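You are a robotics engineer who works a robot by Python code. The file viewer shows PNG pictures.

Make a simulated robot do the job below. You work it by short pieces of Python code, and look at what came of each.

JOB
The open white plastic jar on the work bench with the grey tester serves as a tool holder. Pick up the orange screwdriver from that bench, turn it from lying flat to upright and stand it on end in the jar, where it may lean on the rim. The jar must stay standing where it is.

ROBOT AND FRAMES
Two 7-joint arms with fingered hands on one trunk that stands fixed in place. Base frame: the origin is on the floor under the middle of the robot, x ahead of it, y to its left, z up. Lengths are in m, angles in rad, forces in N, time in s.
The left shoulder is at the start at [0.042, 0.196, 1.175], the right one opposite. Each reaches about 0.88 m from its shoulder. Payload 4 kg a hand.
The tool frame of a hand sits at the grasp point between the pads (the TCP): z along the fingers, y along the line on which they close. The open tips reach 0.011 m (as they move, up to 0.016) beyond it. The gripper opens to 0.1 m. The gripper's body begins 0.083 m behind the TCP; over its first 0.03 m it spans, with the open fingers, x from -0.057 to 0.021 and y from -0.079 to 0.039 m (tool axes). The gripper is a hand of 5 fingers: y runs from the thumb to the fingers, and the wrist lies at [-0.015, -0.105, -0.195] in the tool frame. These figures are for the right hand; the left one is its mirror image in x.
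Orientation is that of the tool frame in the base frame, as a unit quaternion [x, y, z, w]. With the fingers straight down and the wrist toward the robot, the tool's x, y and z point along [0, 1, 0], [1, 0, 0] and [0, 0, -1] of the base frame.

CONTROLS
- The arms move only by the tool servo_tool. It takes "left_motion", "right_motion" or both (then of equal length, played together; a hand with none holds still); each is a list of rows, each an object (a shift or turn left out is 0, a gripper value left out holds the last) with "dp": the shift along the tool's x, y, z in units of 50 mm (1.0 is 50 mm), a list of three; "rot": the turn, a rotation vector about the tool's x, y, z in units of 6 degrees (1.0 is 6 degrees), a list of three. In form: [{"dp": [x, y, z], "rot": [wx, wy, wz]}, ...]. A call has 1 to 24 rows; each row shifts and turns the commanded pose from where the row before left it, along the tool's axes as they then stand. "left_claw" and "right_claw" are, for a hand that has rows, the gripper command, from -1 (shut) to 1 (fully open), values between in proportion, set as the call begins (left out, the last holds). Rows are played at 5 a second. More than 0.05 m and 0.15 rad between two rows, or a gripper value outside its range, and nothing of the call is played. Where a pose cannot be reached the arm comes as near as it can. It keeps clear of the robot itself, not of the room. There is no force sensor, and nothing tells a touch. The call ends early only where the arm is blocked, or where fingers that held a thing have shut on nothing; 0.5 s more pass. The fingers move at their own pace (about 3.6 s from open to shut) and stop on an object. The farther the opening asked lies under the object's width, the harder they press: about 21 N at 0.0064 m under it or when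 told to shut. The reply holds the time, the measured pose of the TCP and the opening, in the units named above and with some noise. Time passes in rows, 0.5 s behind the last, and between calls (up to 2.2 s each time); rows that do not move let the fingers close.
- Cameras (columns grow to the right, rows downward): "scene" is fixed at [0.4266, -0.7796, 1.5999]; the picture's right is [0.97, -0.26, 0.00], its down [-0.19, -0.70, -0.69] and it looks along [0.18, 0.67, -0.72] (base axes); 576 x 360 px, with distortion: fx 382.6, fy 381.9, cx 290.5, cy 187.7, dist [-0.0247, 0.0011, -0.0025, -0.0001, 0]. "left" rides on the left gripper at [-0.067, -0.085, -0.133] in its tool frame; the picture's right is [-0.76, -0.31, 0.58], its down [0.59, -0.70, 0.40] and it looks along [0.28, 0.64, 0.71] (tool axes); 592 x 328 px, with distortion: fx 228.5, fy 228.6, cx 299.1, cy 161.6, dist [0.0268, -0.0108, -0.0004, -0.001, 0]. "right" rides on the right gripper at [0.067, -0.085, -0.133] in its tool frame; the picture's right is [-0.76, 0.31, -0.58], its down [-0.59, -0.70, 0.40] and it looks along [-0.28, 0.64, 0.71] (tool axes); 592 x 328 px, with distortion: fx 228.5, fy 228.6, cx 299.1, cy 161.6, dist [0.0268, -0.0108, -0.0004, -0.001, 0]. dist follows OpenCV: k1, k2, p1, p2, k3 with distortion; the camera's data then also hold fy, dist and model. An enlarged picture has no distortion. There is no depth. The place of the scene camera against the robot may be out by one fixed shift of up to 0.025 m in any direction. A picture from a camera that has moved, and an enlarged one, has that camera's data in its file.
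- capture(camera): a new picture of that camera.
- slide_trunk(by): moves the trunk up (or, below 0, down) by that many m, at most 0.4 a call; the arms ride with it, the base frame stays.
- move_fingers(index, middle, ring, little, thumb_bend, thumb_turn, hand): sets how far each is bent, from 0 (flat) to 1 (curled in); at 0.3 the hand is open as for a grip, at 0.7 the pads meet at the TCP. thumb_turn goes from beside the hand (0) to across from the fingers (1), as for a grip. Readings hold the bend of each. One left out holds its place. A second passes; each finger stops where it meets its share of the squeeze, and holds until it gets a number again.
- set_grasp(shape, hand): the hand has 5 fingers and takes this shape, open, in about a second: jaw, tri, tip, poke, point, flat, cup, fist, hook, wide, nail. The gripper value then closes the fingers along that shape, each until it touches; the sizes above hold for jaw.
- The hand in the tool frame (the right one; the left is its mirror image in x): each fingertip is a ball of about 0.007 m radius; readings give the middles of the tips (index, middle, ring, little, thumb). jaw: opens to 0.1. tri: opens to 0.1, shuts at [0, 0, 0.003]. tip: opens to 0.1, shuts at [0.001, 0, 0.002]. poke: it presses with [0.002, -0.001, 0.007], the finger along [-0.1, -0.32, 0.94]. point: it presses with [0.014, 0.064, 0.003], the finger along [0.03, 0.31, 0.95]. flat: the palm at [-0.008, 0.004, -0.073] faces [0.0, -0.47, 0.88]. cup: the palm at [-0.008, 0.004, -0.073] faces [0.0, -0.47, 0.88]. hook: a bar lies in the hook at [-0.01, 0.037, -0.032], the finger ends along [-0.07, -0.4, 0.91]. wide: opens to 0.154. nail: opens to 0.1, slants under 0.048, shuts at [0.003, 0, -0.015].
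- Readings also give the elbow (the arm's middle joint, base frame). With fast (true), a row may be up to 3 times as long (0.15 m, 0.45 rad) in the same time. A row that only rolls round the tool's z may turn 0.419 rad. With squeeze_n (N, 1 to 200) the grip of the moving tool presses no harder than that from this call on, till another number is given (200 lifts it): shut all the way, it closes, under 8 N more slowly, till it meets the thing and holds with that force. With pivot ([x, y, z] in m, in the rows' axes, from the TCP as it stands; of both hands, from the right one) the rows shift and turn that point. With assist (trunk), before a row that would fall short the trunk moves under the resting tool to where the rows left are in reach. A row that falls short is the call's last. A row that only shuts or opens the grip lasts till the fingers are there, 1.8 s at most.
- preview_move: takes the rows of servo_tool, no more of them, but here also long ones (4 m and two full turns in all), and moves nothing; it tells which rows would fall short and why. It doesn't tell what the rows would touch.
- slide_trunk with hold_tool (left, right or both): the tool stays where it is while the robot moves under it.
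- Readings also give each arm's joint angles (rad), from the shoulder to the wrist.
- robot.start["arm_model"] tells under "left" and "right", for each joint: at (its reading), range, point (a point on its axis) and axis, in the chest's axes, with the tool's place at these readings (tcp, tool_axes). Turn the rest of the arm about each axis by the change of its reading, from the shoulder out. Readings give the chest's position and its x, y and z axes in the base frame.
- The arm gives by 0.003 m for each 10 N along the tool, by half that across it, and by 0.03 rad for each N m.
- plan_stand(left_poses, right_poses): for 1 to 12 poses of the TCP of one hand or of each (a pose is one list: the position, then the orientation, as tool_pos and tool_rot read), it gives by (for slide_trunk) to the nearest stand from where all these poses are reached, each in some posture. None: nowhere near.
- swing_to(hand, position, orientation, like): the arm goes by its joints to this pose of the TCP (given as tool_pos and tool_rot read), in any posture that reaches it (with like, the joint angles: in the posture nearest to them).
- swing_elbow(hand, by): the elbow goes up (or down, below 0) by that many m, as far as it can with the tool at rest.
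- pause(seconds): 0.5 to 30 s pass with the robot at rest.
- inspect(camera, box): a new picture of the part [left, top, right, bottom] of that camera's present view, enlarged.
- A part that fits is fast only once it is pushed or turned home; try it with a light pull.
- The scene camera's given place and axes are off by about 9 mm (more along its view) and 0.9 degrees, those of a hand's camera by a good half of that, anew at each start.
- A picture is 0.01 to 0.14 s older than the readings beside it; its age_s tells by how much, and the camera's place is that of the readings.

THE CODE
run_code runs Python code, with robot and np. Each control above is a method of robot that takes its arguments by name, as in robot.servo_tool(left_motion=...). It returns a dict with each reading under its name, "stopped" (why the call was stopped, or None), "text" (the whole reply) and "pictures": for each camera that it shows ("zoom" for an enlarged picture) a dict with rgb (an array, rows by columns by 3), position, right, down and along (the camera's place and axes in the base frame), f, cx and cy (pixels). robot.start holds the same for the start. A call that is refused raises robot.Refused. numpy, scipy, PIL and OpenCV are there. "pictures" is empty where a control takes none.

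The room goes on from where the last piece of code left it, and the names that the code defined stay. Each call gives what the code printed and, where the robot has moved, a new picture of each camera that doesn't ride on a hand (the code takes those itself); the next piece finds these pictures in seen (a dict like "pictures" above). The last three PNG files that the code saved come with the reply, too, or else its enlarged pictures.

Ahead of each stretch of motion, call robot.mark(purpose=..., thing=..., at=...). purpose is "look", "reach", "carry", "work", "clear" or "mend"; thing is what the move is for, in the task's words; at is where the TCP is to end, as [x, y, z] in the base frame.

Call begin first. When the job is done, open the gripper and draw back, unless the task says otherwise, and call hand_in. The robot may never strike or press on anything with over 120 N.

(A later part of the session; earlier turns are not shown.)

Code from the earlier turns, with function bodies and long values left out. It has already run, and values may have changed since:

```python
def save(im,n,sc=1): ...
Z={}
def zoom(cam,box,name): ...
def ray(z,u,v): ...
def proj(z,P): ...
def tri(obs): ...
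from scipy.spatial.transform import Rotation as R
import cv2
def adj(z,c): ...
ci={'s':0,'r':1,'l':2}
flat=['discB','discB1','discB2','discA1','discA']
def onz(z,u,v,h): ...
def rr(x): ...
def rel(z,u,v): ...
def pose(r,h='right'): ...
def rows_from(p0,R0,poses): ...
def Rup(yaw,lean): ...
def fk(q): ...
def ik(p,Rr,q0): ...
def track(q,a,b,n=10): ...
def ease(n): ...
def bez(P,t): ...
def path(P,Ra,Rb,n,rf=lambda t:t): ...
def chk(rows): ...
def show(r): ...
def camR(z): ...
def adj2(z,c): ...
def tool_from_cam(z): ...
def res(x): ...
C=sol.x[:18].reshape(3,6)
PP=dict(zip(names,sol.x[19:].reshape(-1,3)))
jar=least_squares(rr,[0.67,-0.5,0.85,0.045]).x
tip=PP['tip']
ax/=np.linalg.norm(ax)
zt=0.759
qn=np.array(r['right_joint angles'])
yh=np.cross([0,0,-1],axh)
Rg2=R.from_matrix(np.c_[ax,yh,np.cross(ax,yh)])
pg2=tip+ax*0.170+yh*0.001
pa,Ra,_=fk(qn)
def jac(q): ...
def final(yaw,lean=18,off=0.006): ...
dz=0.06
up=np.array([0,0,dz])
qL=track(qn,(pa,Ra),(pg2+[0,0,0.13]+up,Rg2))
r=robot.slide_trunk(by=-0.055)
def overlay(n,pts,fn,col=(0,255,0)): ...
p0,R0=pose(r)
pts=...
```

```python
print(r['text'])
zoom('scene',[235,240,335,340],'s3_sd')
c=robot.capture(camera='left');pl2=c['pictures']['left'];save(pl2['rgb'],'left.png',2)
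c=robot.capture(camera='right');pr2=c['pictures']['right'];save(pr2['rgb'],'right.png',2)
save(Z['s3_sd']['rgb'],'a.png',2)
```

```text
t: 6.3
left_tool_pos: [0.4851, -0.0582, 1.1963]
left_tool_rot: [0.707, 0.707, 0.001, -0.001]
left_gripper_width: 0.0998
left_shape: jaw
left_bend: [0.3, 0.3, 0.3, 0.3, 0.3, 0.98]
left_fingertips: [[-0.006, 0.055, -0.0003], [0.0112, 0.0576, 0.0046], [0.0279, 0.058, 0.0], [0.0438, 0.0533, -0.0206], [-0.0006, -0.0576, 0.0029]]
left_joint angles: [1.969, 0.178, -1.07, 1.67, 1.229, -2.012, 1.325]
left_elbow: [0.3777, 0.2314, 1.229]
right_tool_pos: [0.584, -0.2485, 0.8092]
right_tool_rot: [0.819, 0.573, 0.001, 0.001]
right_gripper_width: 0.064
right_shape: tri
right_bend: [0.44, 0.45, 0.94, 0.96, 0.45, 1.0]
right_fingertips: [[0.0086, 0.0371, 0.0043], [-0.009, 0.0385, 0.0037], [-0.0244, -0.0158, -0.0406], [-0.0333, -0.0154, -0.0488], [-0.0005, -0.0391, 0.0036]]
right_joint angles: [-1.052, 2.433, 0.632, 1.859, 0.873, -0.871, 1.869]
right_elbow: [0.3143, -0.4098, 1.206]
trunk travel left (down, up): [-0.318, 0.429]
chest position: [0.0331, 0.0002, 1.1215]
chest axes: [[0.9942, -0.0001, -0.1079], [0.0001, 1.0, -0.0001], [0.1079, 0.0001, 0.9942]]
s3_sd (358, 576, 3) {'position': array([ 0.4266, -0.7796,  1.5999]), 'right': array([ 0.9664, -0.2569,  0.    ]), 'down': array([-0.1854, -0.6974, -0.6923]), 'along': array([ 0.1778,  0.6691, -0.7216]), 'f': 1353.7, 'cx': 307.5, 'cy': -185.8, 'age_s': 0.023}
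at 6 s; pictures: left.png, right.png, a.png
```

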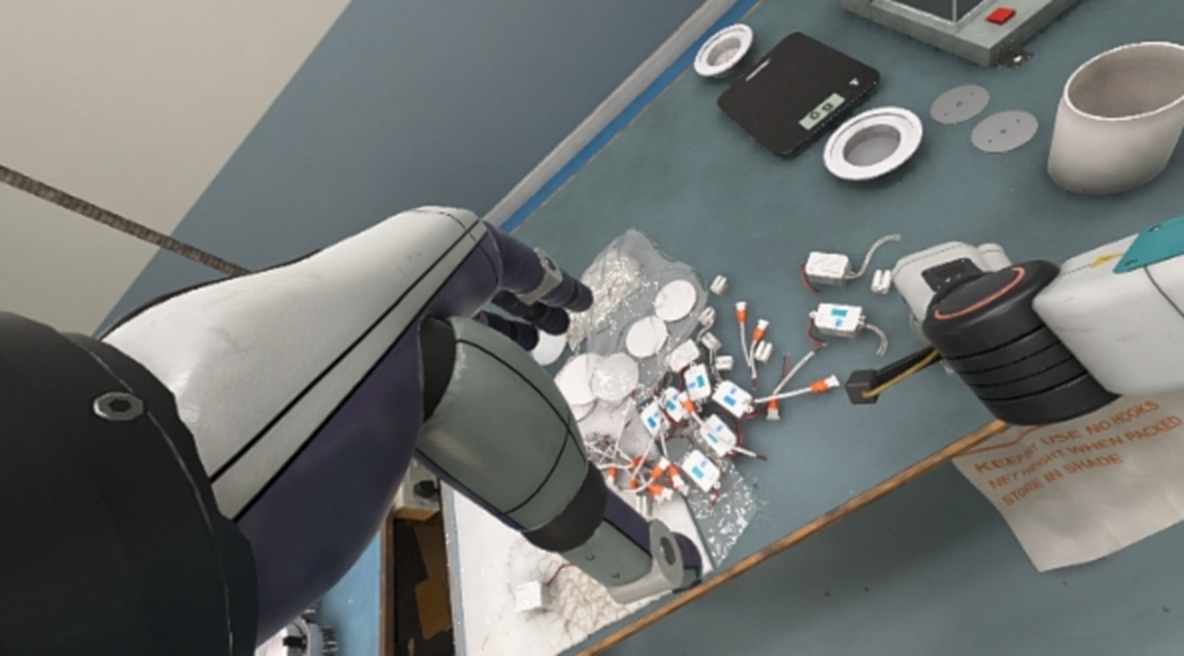

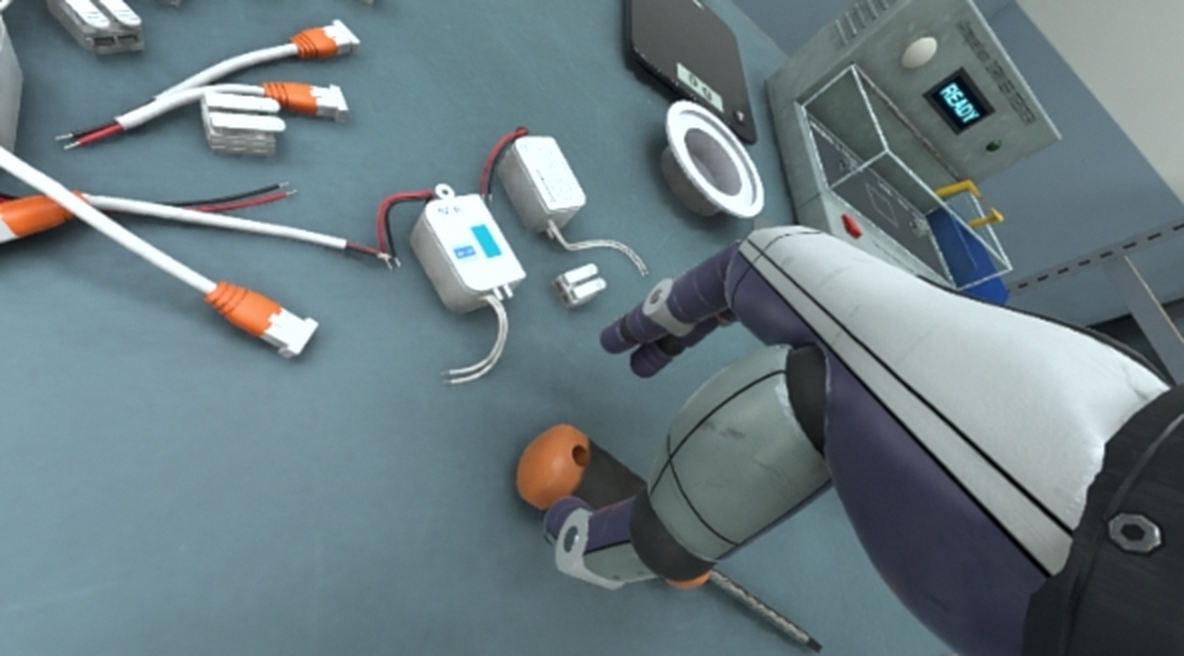

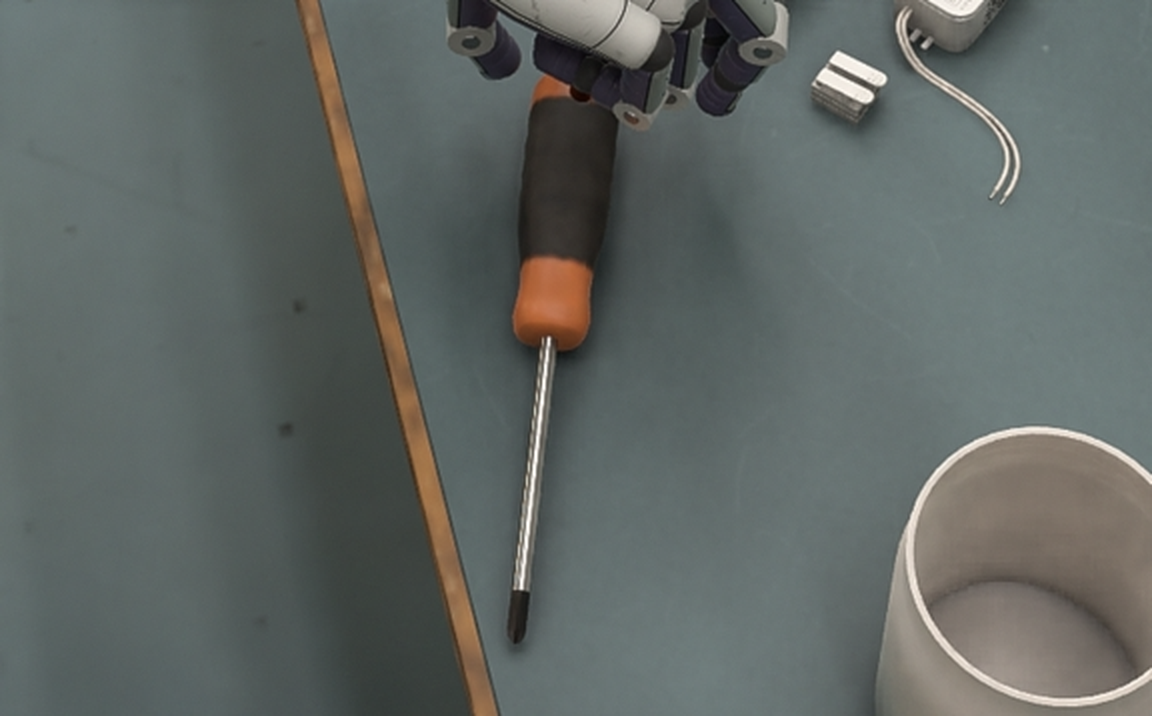

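```python
zoom('right',[235,200,430,328],'r3_sd');save(Z['r3_sd']['rgb'],'a.png',2)
def und(z,u,v):
    K=np.array([[z['f'],0,z['cx']],[0,z['fy'],z['cy']],[0,0,1]])
    return cv2.undistortPoints(np.array([[[u,v]]],float),K,z['dist'],P=K)[0,0]
Z['r2']=pr2
ZA={n:adj2(z,C[ci[n[0]]]) for n,z in Z.items()}
def triA(obs):
    A=np.zeros((3,3));b=np.zeros(3);rs=[]
    for n,u,v in obs:
        o,d=ray(adj2(Z[n],C[ci[n[0]]]),u,v);M=np.eye(3)-np.outer(d,d);A+=M;b+=M@o;rs.append((o,M))
    P=np.linalg.solve(A,b)
    return P.round(4),[round(float(np.linalg.norm(M@(P-o))),4) for o,M in rs]
print('tip',triA([('s3_sd',258,321),('r2',*und(pr2,410,324))]),onz(ZA['s3_sd'],258,321,PP['tip'][2]))
print('hole',triA([('s2_h',234,304),('r2_sd',312.5,187.5)]),onz(ZA['s2_h'],234,304,PP['hole'][2]),onz(ZA['r2_sd'],312.5,187.5,PP['hole'][2]))
print('junc',onz(ZA['s3_sd'],274.5,170,PP['junc'][2]))
print('wire2a',onz(ZA['r2_sd'],191,115.5,PP['wire2a'][2]),PP['wire2a'])
print('wire',onz(ZA['r2_sd'],371,29.5,PP['wire'][2]),PP['wire'])
print('eye',onz(ZA['r2'],*und(pr2,221.5,95.5),PP['eye'][2]),PP['eye'])
print(tool_from_cam(pr2)[0],r['right_tool_pos'])
print('edge',onz(ZA['s3_sd'],249,357,zt),onz(ZA['s3_sd'],159,0,zt))
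```

```text
r3_sd (328, 592, 3) {'position': array([ 0.5262, -0.1578,  0.9427]), 'right': array([ 0.0261, -0.8164,  0.5768]), 'down': array([-0.8625, -0.31  , -0.3998]), 'along': array([ 0.5052, -0.4871, -0.7123]), 'f': 592.6, 'cx': 210.0, 'cy': -99.0, 'age_s': 0.037}
tip (array([ 0.5084, -0.4252,  0.7634]), [0.0002, 0.0002]) [ 0.50864885 -0.42488067  0.76254798]
hole (array([ 0.5748, -0.2478,  0.7909]), [0.0005, 0.0005]) [ 0.57550487 -0.24680135  0.78958041] [ 0.57475309 -0.2486056   0.78958041]
junc [ 0.54294016 -0.33034419  0.77231524]
wire2a [ 0.60565311 -0.19601799  0.76008713] [ 0.60707052 -0.19460033  0.76008713]
wire [ 0.71101571 -0.31326817  0.75861911] [ 0.71400994 -0.31201586  0.75861911]
eye [ 0.68032791 -0.17491689  0.78152283] [ 0.68249073 -0.17364645  0.78152283]
[ 0.58499539 -0.24977828  0.80754736] [0.584, -0.2485, 0.8092]
edge [ 0.49815987 -0.44422505  0.759     ] [ 0.49341122 -0.16200971  0.759     ]
at 6 s; pictures: r3_sd.png, a.png
```

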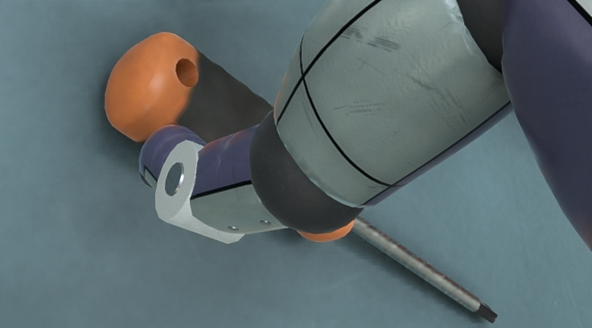

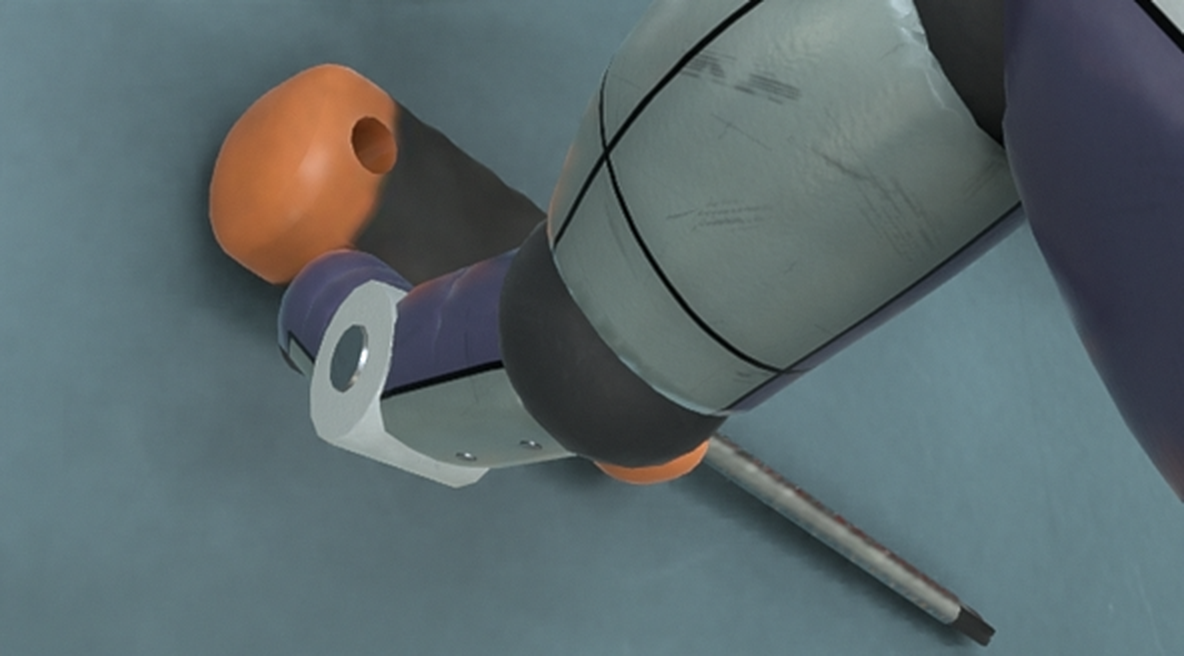

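```python
tip=np.array([0.5086,-0.4249,0.7625]);ax=np.array([0.5429,-0.3303,0.7723])-tip;ax/=np.linalg.norm(ax)
print([np.round(rel(ZA['s3_sd'],*q),4).tolist() for q in[(262,65),(308,70),(259,100),(304,104)]])
axh=np.array([ax[0],ax[1],0]);axh/=np.linalg.norm(axh);yh=np.cross([0,0,-1],axh)
Rg2=R.from_matrix(np.c_[ax,yh,np.cross(ax,yh)])
pg2=tip+ax*0.170+yh*0.0;pg2[2]=0.778;print(pg2)
p0,R0=pose(r)
rows=rows_from(p0,R0,path([p0,pg2+[0,0,0.022],pg2],R0,Rg2,6))
pv=robot.preview_move(right_motion=rows)['text'];print(pv)
if pv.startswith('every'):
    robot.mark(purpose='reach',thing='orange screwdriver',at=pg2.tolist())
    r=robot.servo_tool(right_motion=rows);show(r)
    zoom('right',[190,120,370,310],'r4_sd');zoom('scene',[235,225,335,287],'s4_h')
    p0,R0=pose(r)
    pts=list(R0.apply(r['right_fingertips'])+p0)+[PP['wire2a'],PP['wire'],PP['eye']]+[tip+ax*t for t in(0,0.1,0.13,0.15,0.17,0.203)]
    overlay('r4_sd',pts,'a.png');overlay('s4_h',pts,'b.png');print(tool_from_cam(Z['r4_sd'])[0])
```

```text
[[0.1781, 0.017], [0.1781, -0.0161], [0.1509, 0.0161], [0.1517, -0.0156]]
[ 0.56627421 -0.26583351  0.778     ]
every row is in reach
right fingertips at the last pose, as now bent (base frame): [[0.606, -0.269, 0.773], [0.6, -0.286, 0.771], [0.543, -0.286, 0.815], [0.539, -0.295, 0.822], [0.531, -0.252, 0.773]]
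{'stopped': None, 't': 8.0, 'right_tool_pos': [0.5688, -0.2652, 0.7757], 'right_tool_rot': [0.819, 0.572, 0.041, -0.029], 'right_gripper_width': 0.064, 'right_shape': 'tri', 'right_bend': [0.44, 0.45, 0.94, 0.96, 0.45, 1.0], 'right_fingertips': [[0.0086, 0.0371, 0.0043], [-0.009, 0.0385, 0.0037], [-0.0244, -0.0158, -0.0406], [-0.0333, -0.0154, -0.0488], [-0.0005, -0.0391, 0.0036]], 'right_joint angles': [-1.126, 2.311, 0.63, 1.892, 0.689, -0.791, 1.965], 'right_elbow': [0.2912, -0.4356, 1.1759], "right joints allow a turn about the tool's z of": [0.698, -1.745], 'chest position': [0.0334, -0.0001, 1.1209]}
r4_sd (328, 592, 3) {'position': array([ 0.5051, -0.1848,  0.9154]), 'right': array([ 0.0109, -0.8662,  0.4995]), 'down': array([-0.8476, -0.273 , -0.455 ]), 'along': array([ 0.5305, -0.4185, -0.7372]), 'f': 397.7, 'cx': 328.6, 'cy': 72.1, 'age_s': 0.019}
s4_h (358, 576, 3) {'position': array([ 0.4266, -0.7796,  1.5999]), 'right': array([ 0.9664, -0.2569,  0.    ]), 'down': array([-0.1854, -0.6974, -0.6923]), 'along': array([ 0.1778,  0.6691, -0.7216]), 'f': 2193.5, 'cx': 319.6, 'cy': -214.7, 'age_s': 0.038}
[ 0.56870388 -0.26380737  0.77434852]
at 8 s; pictures: scene, s4_h.png, a.png, b.png
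```

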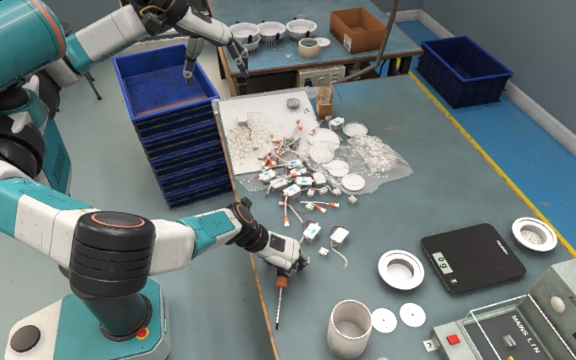

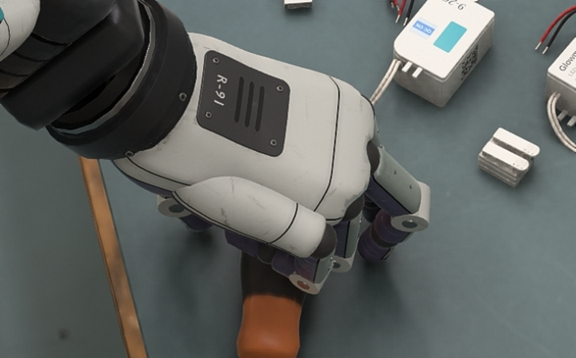

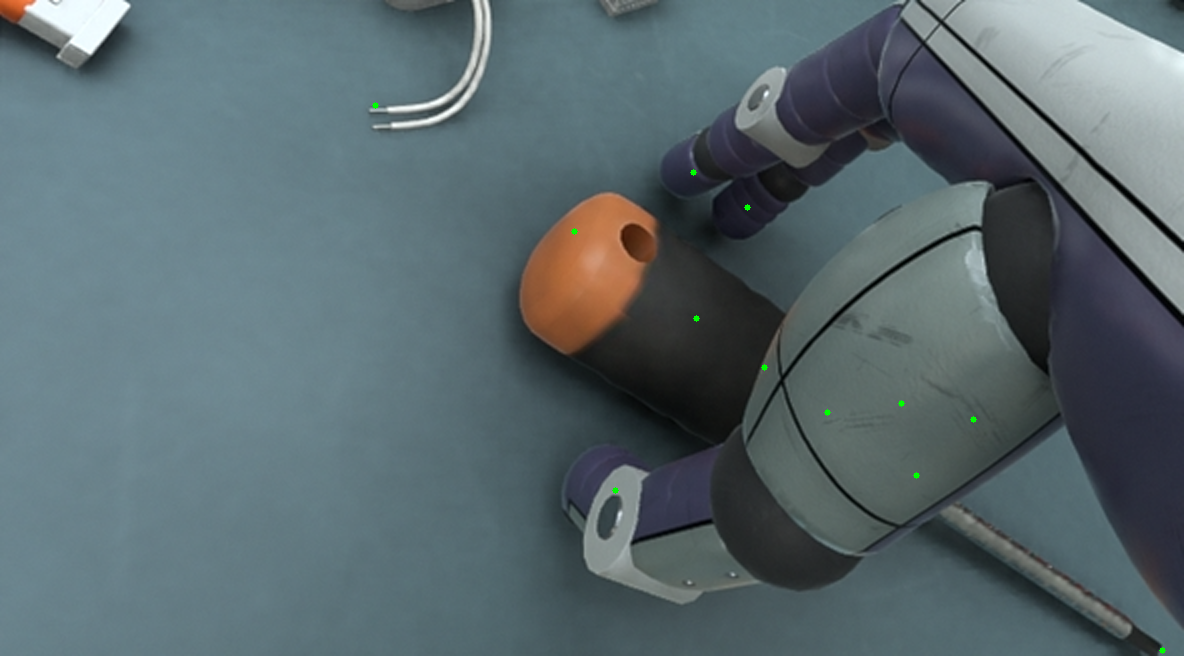

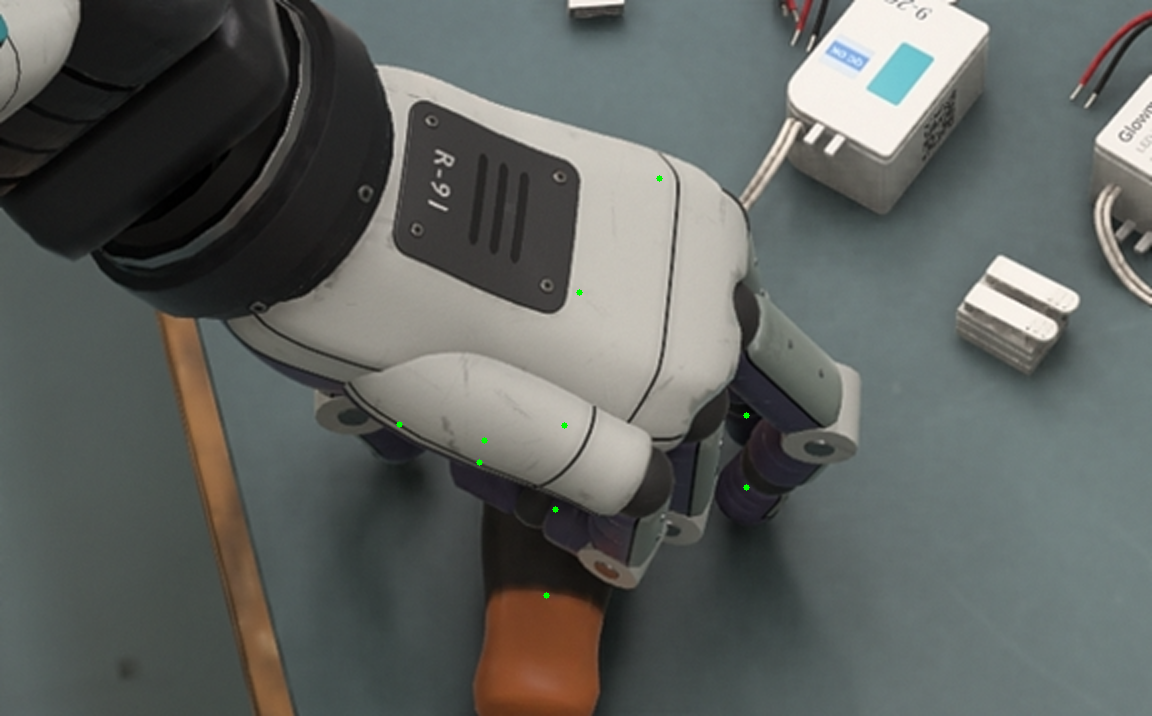

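```python
robot.mark(purpose='reach',thing='orange screwdriver',at=pg2.tolist())
r=robot.servo_tool(right_motion=[{'dp':[0,0,0],'rot':[0,0,0]}],right_claw=-1);show(r)
zoom('right',[210,130,400,328],'r5_sd');zoom('scene',[235,240,335,340],'s5_h')
save(Z['r5_sd']['rgb'],'a.png',2);save(Z['s5_h']['rgb'],'b.png',2)
```

```text
{'stopped': None, 't': 10.5, 'right_tool_pos': [0.5685, -0.2652, 0.7757], 'right_tool_rot': [0.819, 0.572, 0.041, -0.029], 'right_gripper_width': 0.0255, 'right_shape': 'tri', 'right_bend': [0.64, 0.6, 0.97, 1.0, 0.58, 0.99], 'right_fingertips': [[0.0079, 0.0183, 0.003], [-0.0048, 0.018, 0.0054], [-0.0228, -0.0177, -0.0466], [-0.0319, -0.0184, -0.0561], [0.0036, -0.0215, 0.0023]], 'right_joint angles': [-1.126, 2.313, 0.63, 1.894, 0.689, -0.792, 1.965], 'right_elbow': [0.2912, -0.4356, 1.1759], "right joints allow a turn about the tool's z of": [0.698, -1.745], 'chest position': [0.0332, -0.0001, 1.1209]}
r5_sd (328, 592, 3) {'position': array([ 0.5049, -0.1847,  0.9154]), 'right': array([ 0.0109, -0.866 ,  0.4999]), 'down': array([-0.8479, -0.273 , -0.4544]), 'along': array([ 0.53  , -0.419 , -0.7373]), 'f': 382.2, 'cx': 285.9, 'cy': 52.7, 'age_s': 0.017}
s5_h (358, 576, 3) {'position': array([ 0.4266, -0.7796,  1.5999]), 'right': array([ 0.9664, -0.2569,  0.    ]), 'down': array([-0.1854, -0.6974, -0.6923]), 'along': array([ 0.1778,  0.6691, -0.7216]), 'f': 1353.7, 'cx': 307.5, 'cy': -185.8, 'age_s': 0.036}
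at 11 s; pictures: scene, s5_h.png, a.png, b.png
```

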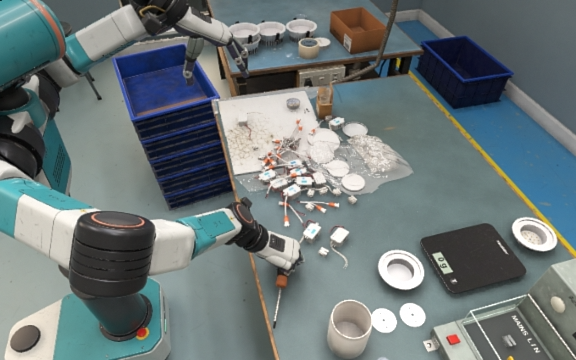

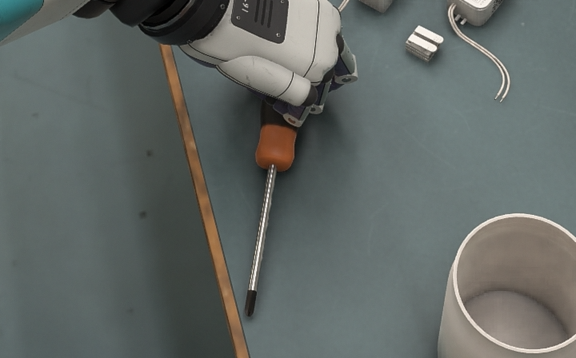

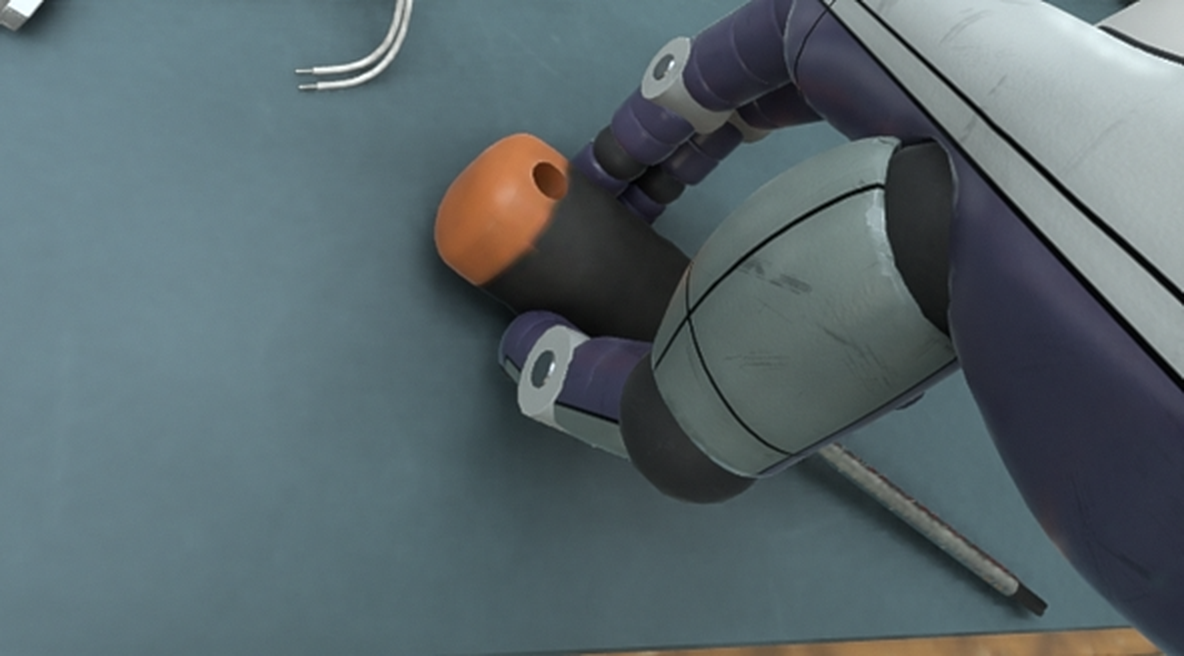

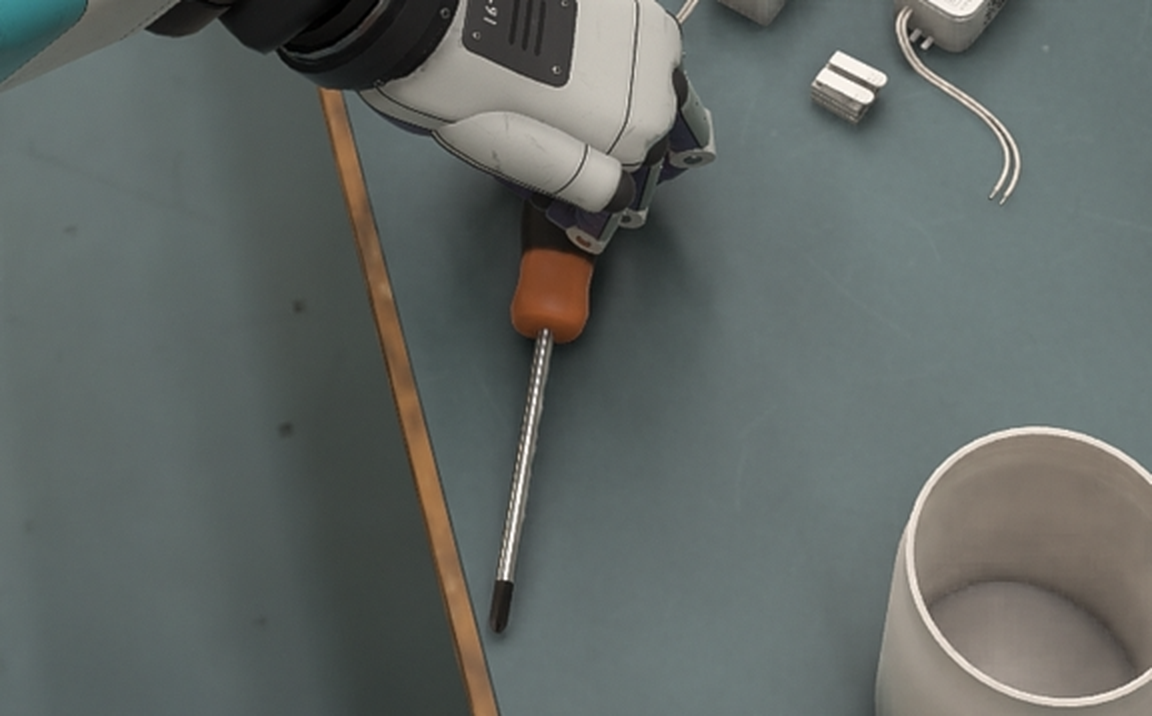

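```python
p0,R0=pose(r)
pL=p0+[0.015,-0.01,0.16]
rows=rows_from(p0,R0,path([p0,p0+[0,0,0.06],pL],R0,R0,9))
pv=robot.preview_move(right_motion=rows)['text'];print(pv)
if pv.startswith('every'):
    robot.mark(purpose='carry',thing='orange screwdriver',at=pL.tolist())
    r=robot.servo_tool(right_motion=rows);show(r)
    zoom('right',[210,130,400,328],'r6_sd');zoom('scene',[235,215,345,325],'s6_h')
    save(Z['r6_sd']['rgb'],'a.png',2);save(Z['s6_h']['rgb'],'b.png',2)
```

```text
every row is in reach
right fingertips at the last pose, as now bent (base frame): [[0.602, -0.273, 0.934], [0.598, -0.285, 0.931], [0.556, -0.295, 0.981], [0.553, -0.304, 0.989], [0.563, -0.264, 0.934]]
{'stopped': None, 't': 12.8, 'right_tool_pos': [0.5821, -0.2756, 0.9371], 'right_tool_rot': [0.818, 0.573, 0.041, -0.028], 'right_gripper_width': 0.0231, 'right_shape': 'tri', 'right_bend': [0.63, 0.6, 1.0, 1.0, 0.58, 1.0], 'right_fingertips': [[0.0071, 0.0191, 0.0038], [-0.0082, 0.018, 0.0057], [-0.0232, -0.0199, -0.0551], [-0.0321, -0.0167, -0.0624], [-0.0031, -0.0232, 0.0034]], 'right_joint angles': [-0.705, 2.274, 0.593, 1.936, 1.185, -0.845, 1.56], 'right_elbow': [0.2399, -0.4491, 1.264], "right joints allow a turn about the tool's z of": [1.571, -0.524], 'chest position': [0.0334, -0.0002, 1.1209]}
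r6_sd (328, 592, 3) {'position': array([ 0.5192, -0.1964,  1.0754]), 'right': array([ 0.0086, -0.8669,  0.4985]), 'down': array([-0.8467, -0.2714, -0.4576]), 'along': array([ 0.5321, -0.4181, -0.7363]), 'f': 382.2, 'cx': 285.9, 'cy': 52.7, 'age_s': 0.048}
s6_h (358, 576, 3) {'position': array([ 0.4266, -0.7796,  1.5999]), 'right': array([ 0.9664, -0.2569,  0.    ]), 'down': array([-0.1854, -0.6974, -0.6923]), 'along': array([ 0.1778,  0.6691, -0.7216]), 'f': 1234.5, 'cx': 289.6, 'cy': -88.5, 'age_s': 0.034}
at 13 s; pictures: scene, s6_h.png, a.png, b.png
```

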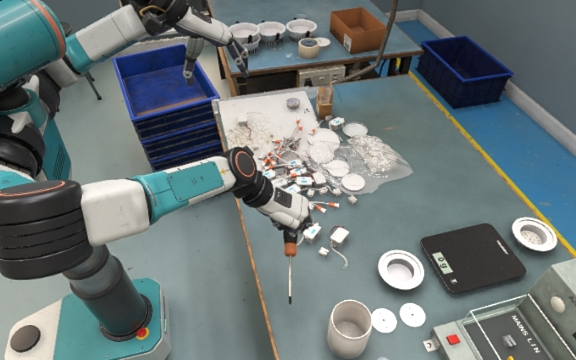

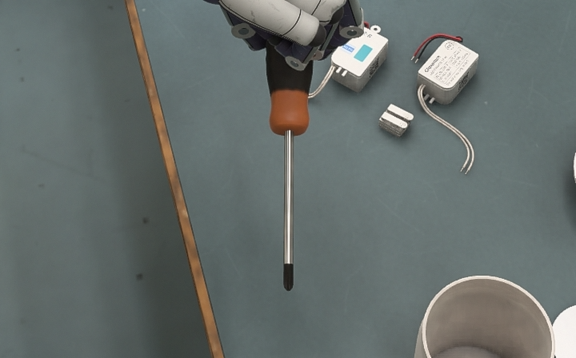

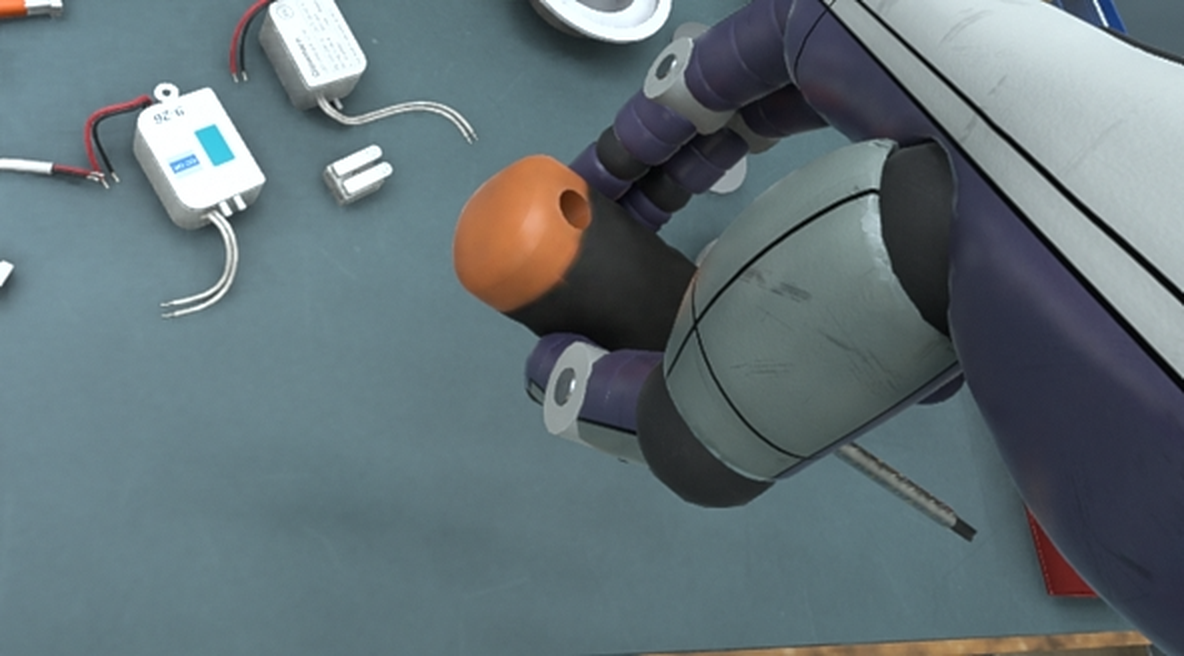

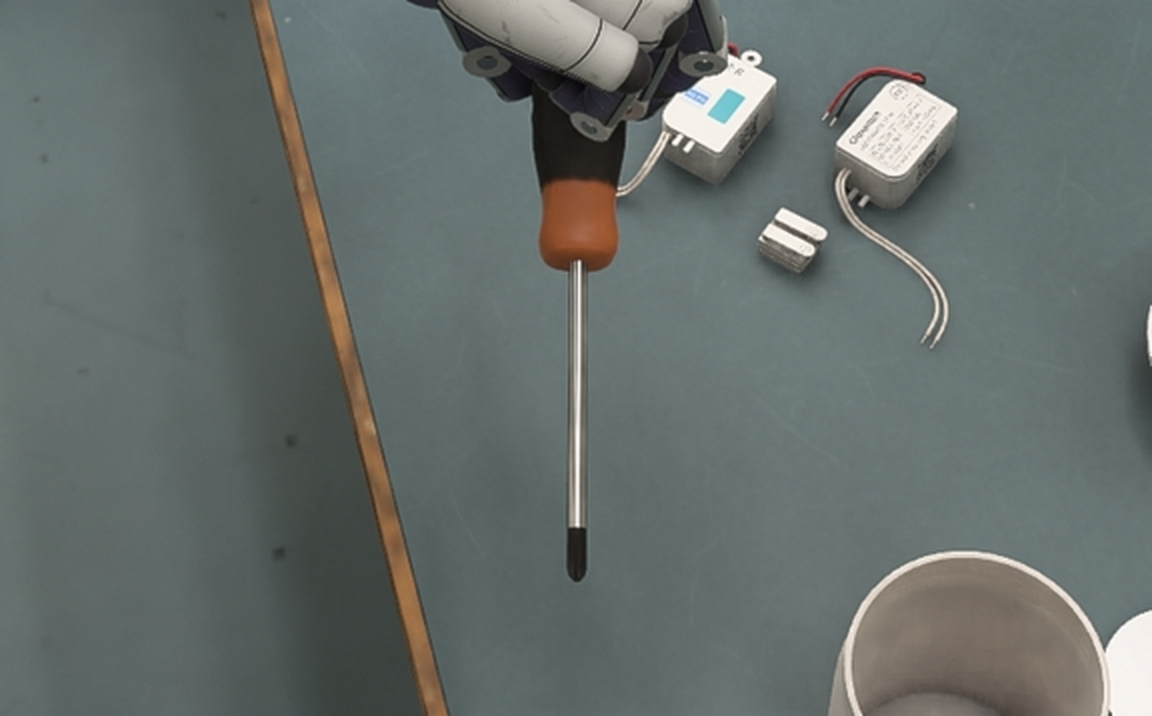

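```python
p0,R0=pose(r)
T6,e=triA([('s6_h',288.5,290),('r6_sd',487,268)]);print(T6,e);tt=R0.inv().apply(T6-p0);print('tip in tool',tt)
B6,e=triA([('s6_h',288.5,264),('r6_sd',477,261)]);print(R0.inv().apply(B6-p0),e)
def at_dist(n,u,v,P,L):
    o,d=ray(adj2(Z[n],C[ci[n[0]]]),u,v);b=d@(P-o);c_=(P-o)@(P-o)-L*L;s_=np.sqrt(max(b*b-c_,0));return o+d*(b-s_),o+d*(b+s_)
for J in at_dist('s6_h',289,131,T6,0.1015):print('junc',R0.inv().apply(J-p0))
for J in at_dist('r6_sd',287,105,T6,np.linalg.norm(PP['hole']-PP['tip'])):print('hole',R0.inv().apply(J-p0))
CA=np.array(r['chest axes']).T;CP=np.array(r['chest position']);qL=np.array(r['right_joint angles']);print(fk(qL)[0])
```

```text
[ 0.5374 -0.4377  0.899 ] [0.0001, 0.0001]
tip in tool [-0.17057047  0.01333882  0.02130492]
[-0.15549153  0.0116188   0.01818291] [0.0002, 0.0002]
junc [-0.10105352  0.00807348 -0.05246445]
junc [-0.07052105  0.00463154  0.00658942]
hole [ 0.01748533 -0.00131423 -0.0143359 ]
hole [-0.05536368  0.10940577  0.14109014]
[ 0.58148131 -0.27526372  0.93696043]
at 13 s; pictures: none, as the robot has not moved
```

```python
a_t=np.array([-0.0705,0.0046,0.0066])-tt;a_t/=np.linalg.norm(a_t)
yaw=18;u=np.array([np.cos(np.radians(yaw)),np.sin(np.radians(yaw)),0])
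def align(Rb,a_t,d):
    a=Rb.apply(a_t);n=np.cross(a,d);return R.from_rotvec(n/np.linalg.norm(n)*np.arctan2(np.linalg.norm(n),a@d))*Rb
def leand(deg): return u*np.sin(np.radians(deg))+np.array([0,0,np.cos(np.radians(deg))])
RT=align(Rup(yaw,10),a_t,leand(4));pT=np.array([jar[0],jar[1],jar[2]+0.05])-u*0.005-RT.apply(tt)
q1=np.array([0.56,0.9,-0.1,1.7,0.25,-0.77,2.15])
for _ in range(3):q1=ik(pT,RT,q1)
print(pT,q1.round(2))
ok=True
for t in np.linspace(0,1,13):
    a,b,P=fk(qL+(q1-qL)*t);tp=a+b.apply(tt);print(a.round(3),tp.round(3),P[3].round(2));ok&=tp[2]>jar[2]+0.02
if ok:
    robot.mark(purpose='carry',thing='orange screwdriver',at=pT.tolist())
    try:
        r=robot.swing_to(hand='right',position=pT.tolist(),orientation=RT.as_quat().tolist(),like=q1.tolist());show(r)
        zoom('right',[210,130,400,328],'r7_sd');zoom('scene',[290,240,430,360],'s7_h')
        save(Z['r7_sd']['rgb'],'a.png',2);save(Z['s7_h']['rgb'],'b.png',2)
        c=robot.capture(camera='left');pl3=c['pictures']['left'];save(pl3['rgb'],'left.png',2)
    except robot.Refused as e: print('refused',e)
```

```text
[ 0.66523856 -0.48192336  1.0869843 ] [ 0.63  1.   -0.08  1.76  0.39 -0.95  2.12]
[ 0.581 -0.275  0.937] [ 0.537 -0.437  0.899] [ 0.24 -0.45  1.26]
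[ 0.594 -0.33   0.975] [ 0.535 -0.484  0.926] [ 0.21 -0.47  1.26]
[ 0.598 -0.381  1.007] [ 0.527 -0.525  0.944] [ 0.17 -0.49  1.25]
[ 0.597 -0.427  1.032] [ 0.518 -0.559  0.954] [ 0.14 -0.51  1.23]
[ 0.592 -0.467  1.05 ] [ 0.51  -0.586  0.957] [ 0.12 -0.52  1.21]
[ 0.587 -0.5    1.061] [ 0.505 -0.604  0.952] [ 0.1  -0.53  1.18]
[ 0.584 -0.525  1.066] [ 0.505 -0.614  0.942] [ 0.09 -0.54  1.14]
[ 0.585 -0.541  1.066] [ 0.512 -0.615  0.929] [ 0.08 -0.54  1.11]
[ 0.591 -0.548  1.065] [ 0.527 -0.607  0.916] [ 0.09 -0.54  1.07]
[ 0.603 -0.545  1.064] [ 0.549 -0.589  0.906] [ 0.1  -0.53  1.04]
[ 0.62  -0.533  1.066] [ 0.578 -0.563  0.901] [ 0.12 -0.52  1.01]
[ 0.641 -0.512  1.073] [ 0.612 -0.528  0.903] [ 0.14 -0.5   0.99]
[ 0.665 -0.482  1.087] [ 0.65  -0.485  0.915] [ 0.17 -0.48  0.97]
{'stopped': None, 't': 18.2, 'right_tool_pos': [0.6665, -0.4806, 1.0874], 'right_tool_rot': [0.773, 0.091, 0.615, -0.127], 'right_gripper_width': 0.024, 'right_shape': 'tri', 'right_bend': [0.62, 0.61, 1.0, 1.0, 0.58, 1.0], 'right_fingertips': [[0.0072, 0.0198, 0.0033], [-0.0068, 0.0169, 0.005], [-0.0232, -0.0199, -0.0551], [-0.0321, -0.0167, -0.0624], [0.0018, -0.0231, 0.0032]], 'right_joint angles': [1.737, 1.391, -1.625, 1.765, 0.34, -0.74, 2.834], 'right_elbow': [0.1448, -0.5276, 1.1236], 'chest position': [0.0331, -0.0003, 1.121]}
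r7_sd (328, 592, 3) {'position': array([ 0.531 , -0.4434,  1.1877]), 'right': array([-0.6161, -0.4585, -0.6405]), 'down': array([ 0.0265,  0.8006, -0.5986]), 'along': array([ 0.7872, -0.3858, -0.4811]), 'f': 382.2, 'cx': 285.9, 'cy': 52.7, 'age_s': 0.02}
s7_h (358, 576, 3) {'position': array([ 0.4266, -0.7796,  1.5999]), 'right': array([ 0.9664, -0.2569,  0.    ]), 'down': array([-0.1854, -0.6974, -0.6923]), 'along': array([ 0.1778,  0.6691, -0.7216]), 'f': 1121.1, 'cx': 82.1, 'cy': -153.9, 'age_s': 0.039}
at 18 s; pictures: scene, a.png, b.png, left.png
```

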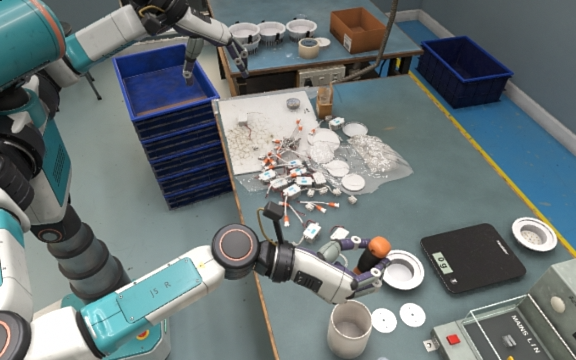

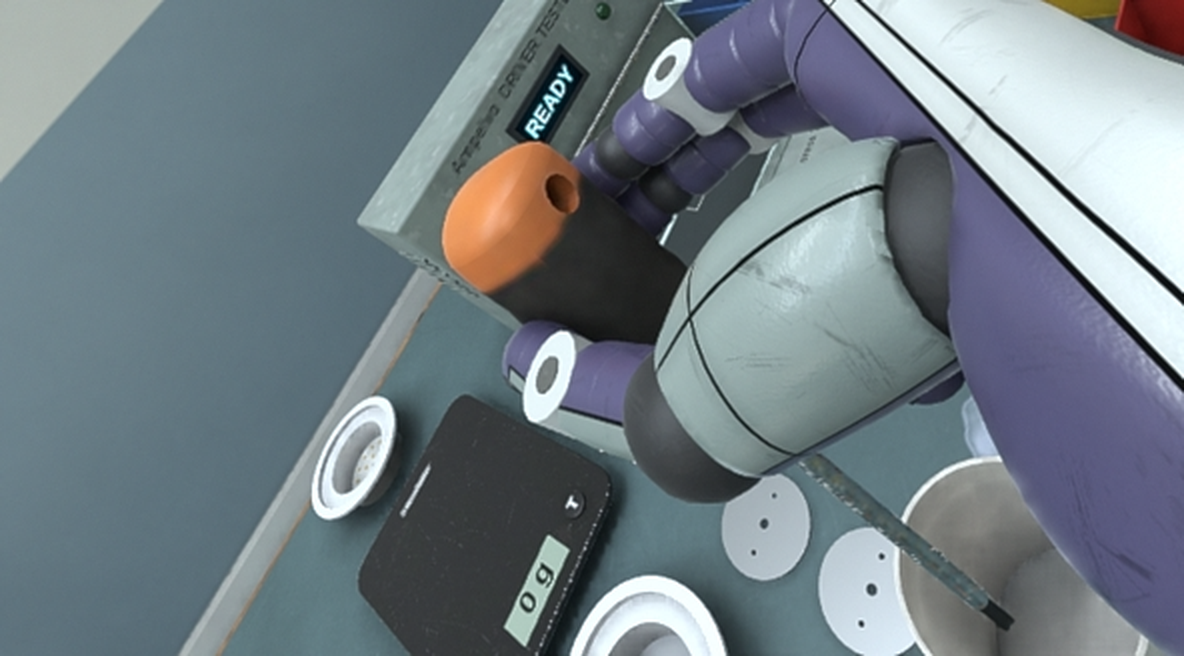

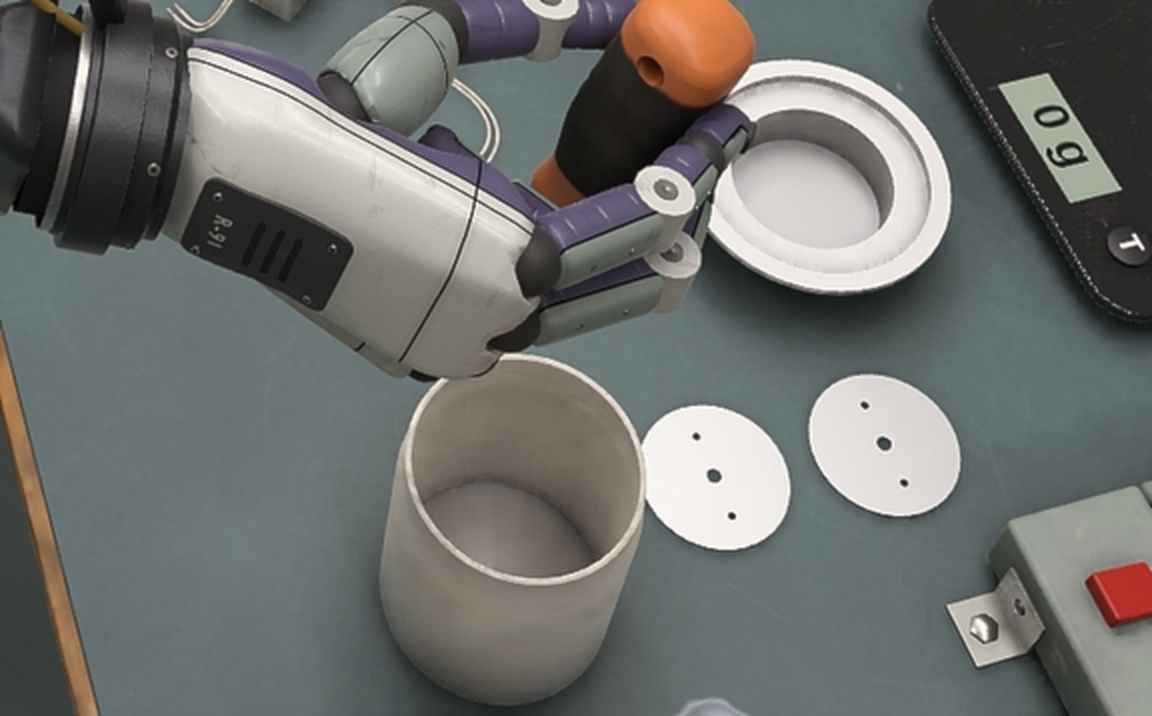

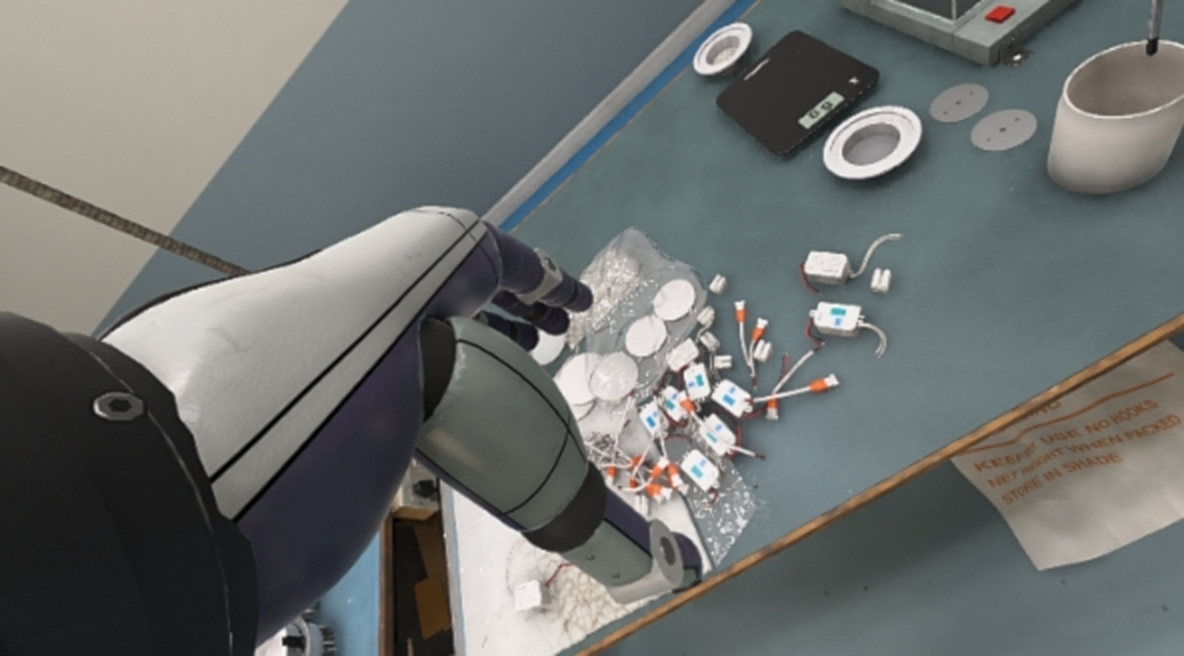

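```python
zoom('left',[460,0,592,100],'l7');save(Z['l7']['rgb'],'c.png',2)
t_=np.linspace(0,2*np.pi,40);ring=np.c_[jar[0]+jar[3]*np.cos(t_),jar[1]+jar[3]*np.sin(t_),jar[2]+0*t_]
p0,R0=pose(r)
Z['l3']=pl3
T7,e=triA([('l3',*und(pl3,575.5,27)),('r7_sd',505.5,313)]);print(T7,e,R0.inv().apply(T7-p0))
pts=list(ring)+[PP[k] for k in flat]+[T7]
overlay('r7_sd',pts,'a.png');overlay('s7_h',pts,'b.png');overlay('l7',pts,'c.png')
print(tool_from_cam(Z['r7_sd'])[0],p0)
```

```text
l7 (328, 592, 3) {'position': array([ 0.398 , -0.1258,  1.328 ]), 'right': array([-0.3068, -0.7571, -0.5768]), 'down': array([-0.7035,  0.5886, -0.3984]), 'along': array([ 0.6412,  0.2836, -0.7131]), 'f': 752.4, 'cx': -403.7, 'cy': 527.7, 'age_s': 0.036}
[ 0.6341 -0.4682  0.9129] [0.0006, 0.0006] [-0.17746937 -0.00668511  0.01066319]
[ 0.6671095  -0.48318975  1.08733009] [ 0.6665 -0.4806  1.0874]
at 18 s; pictures: a.png, b.png, c.png
```

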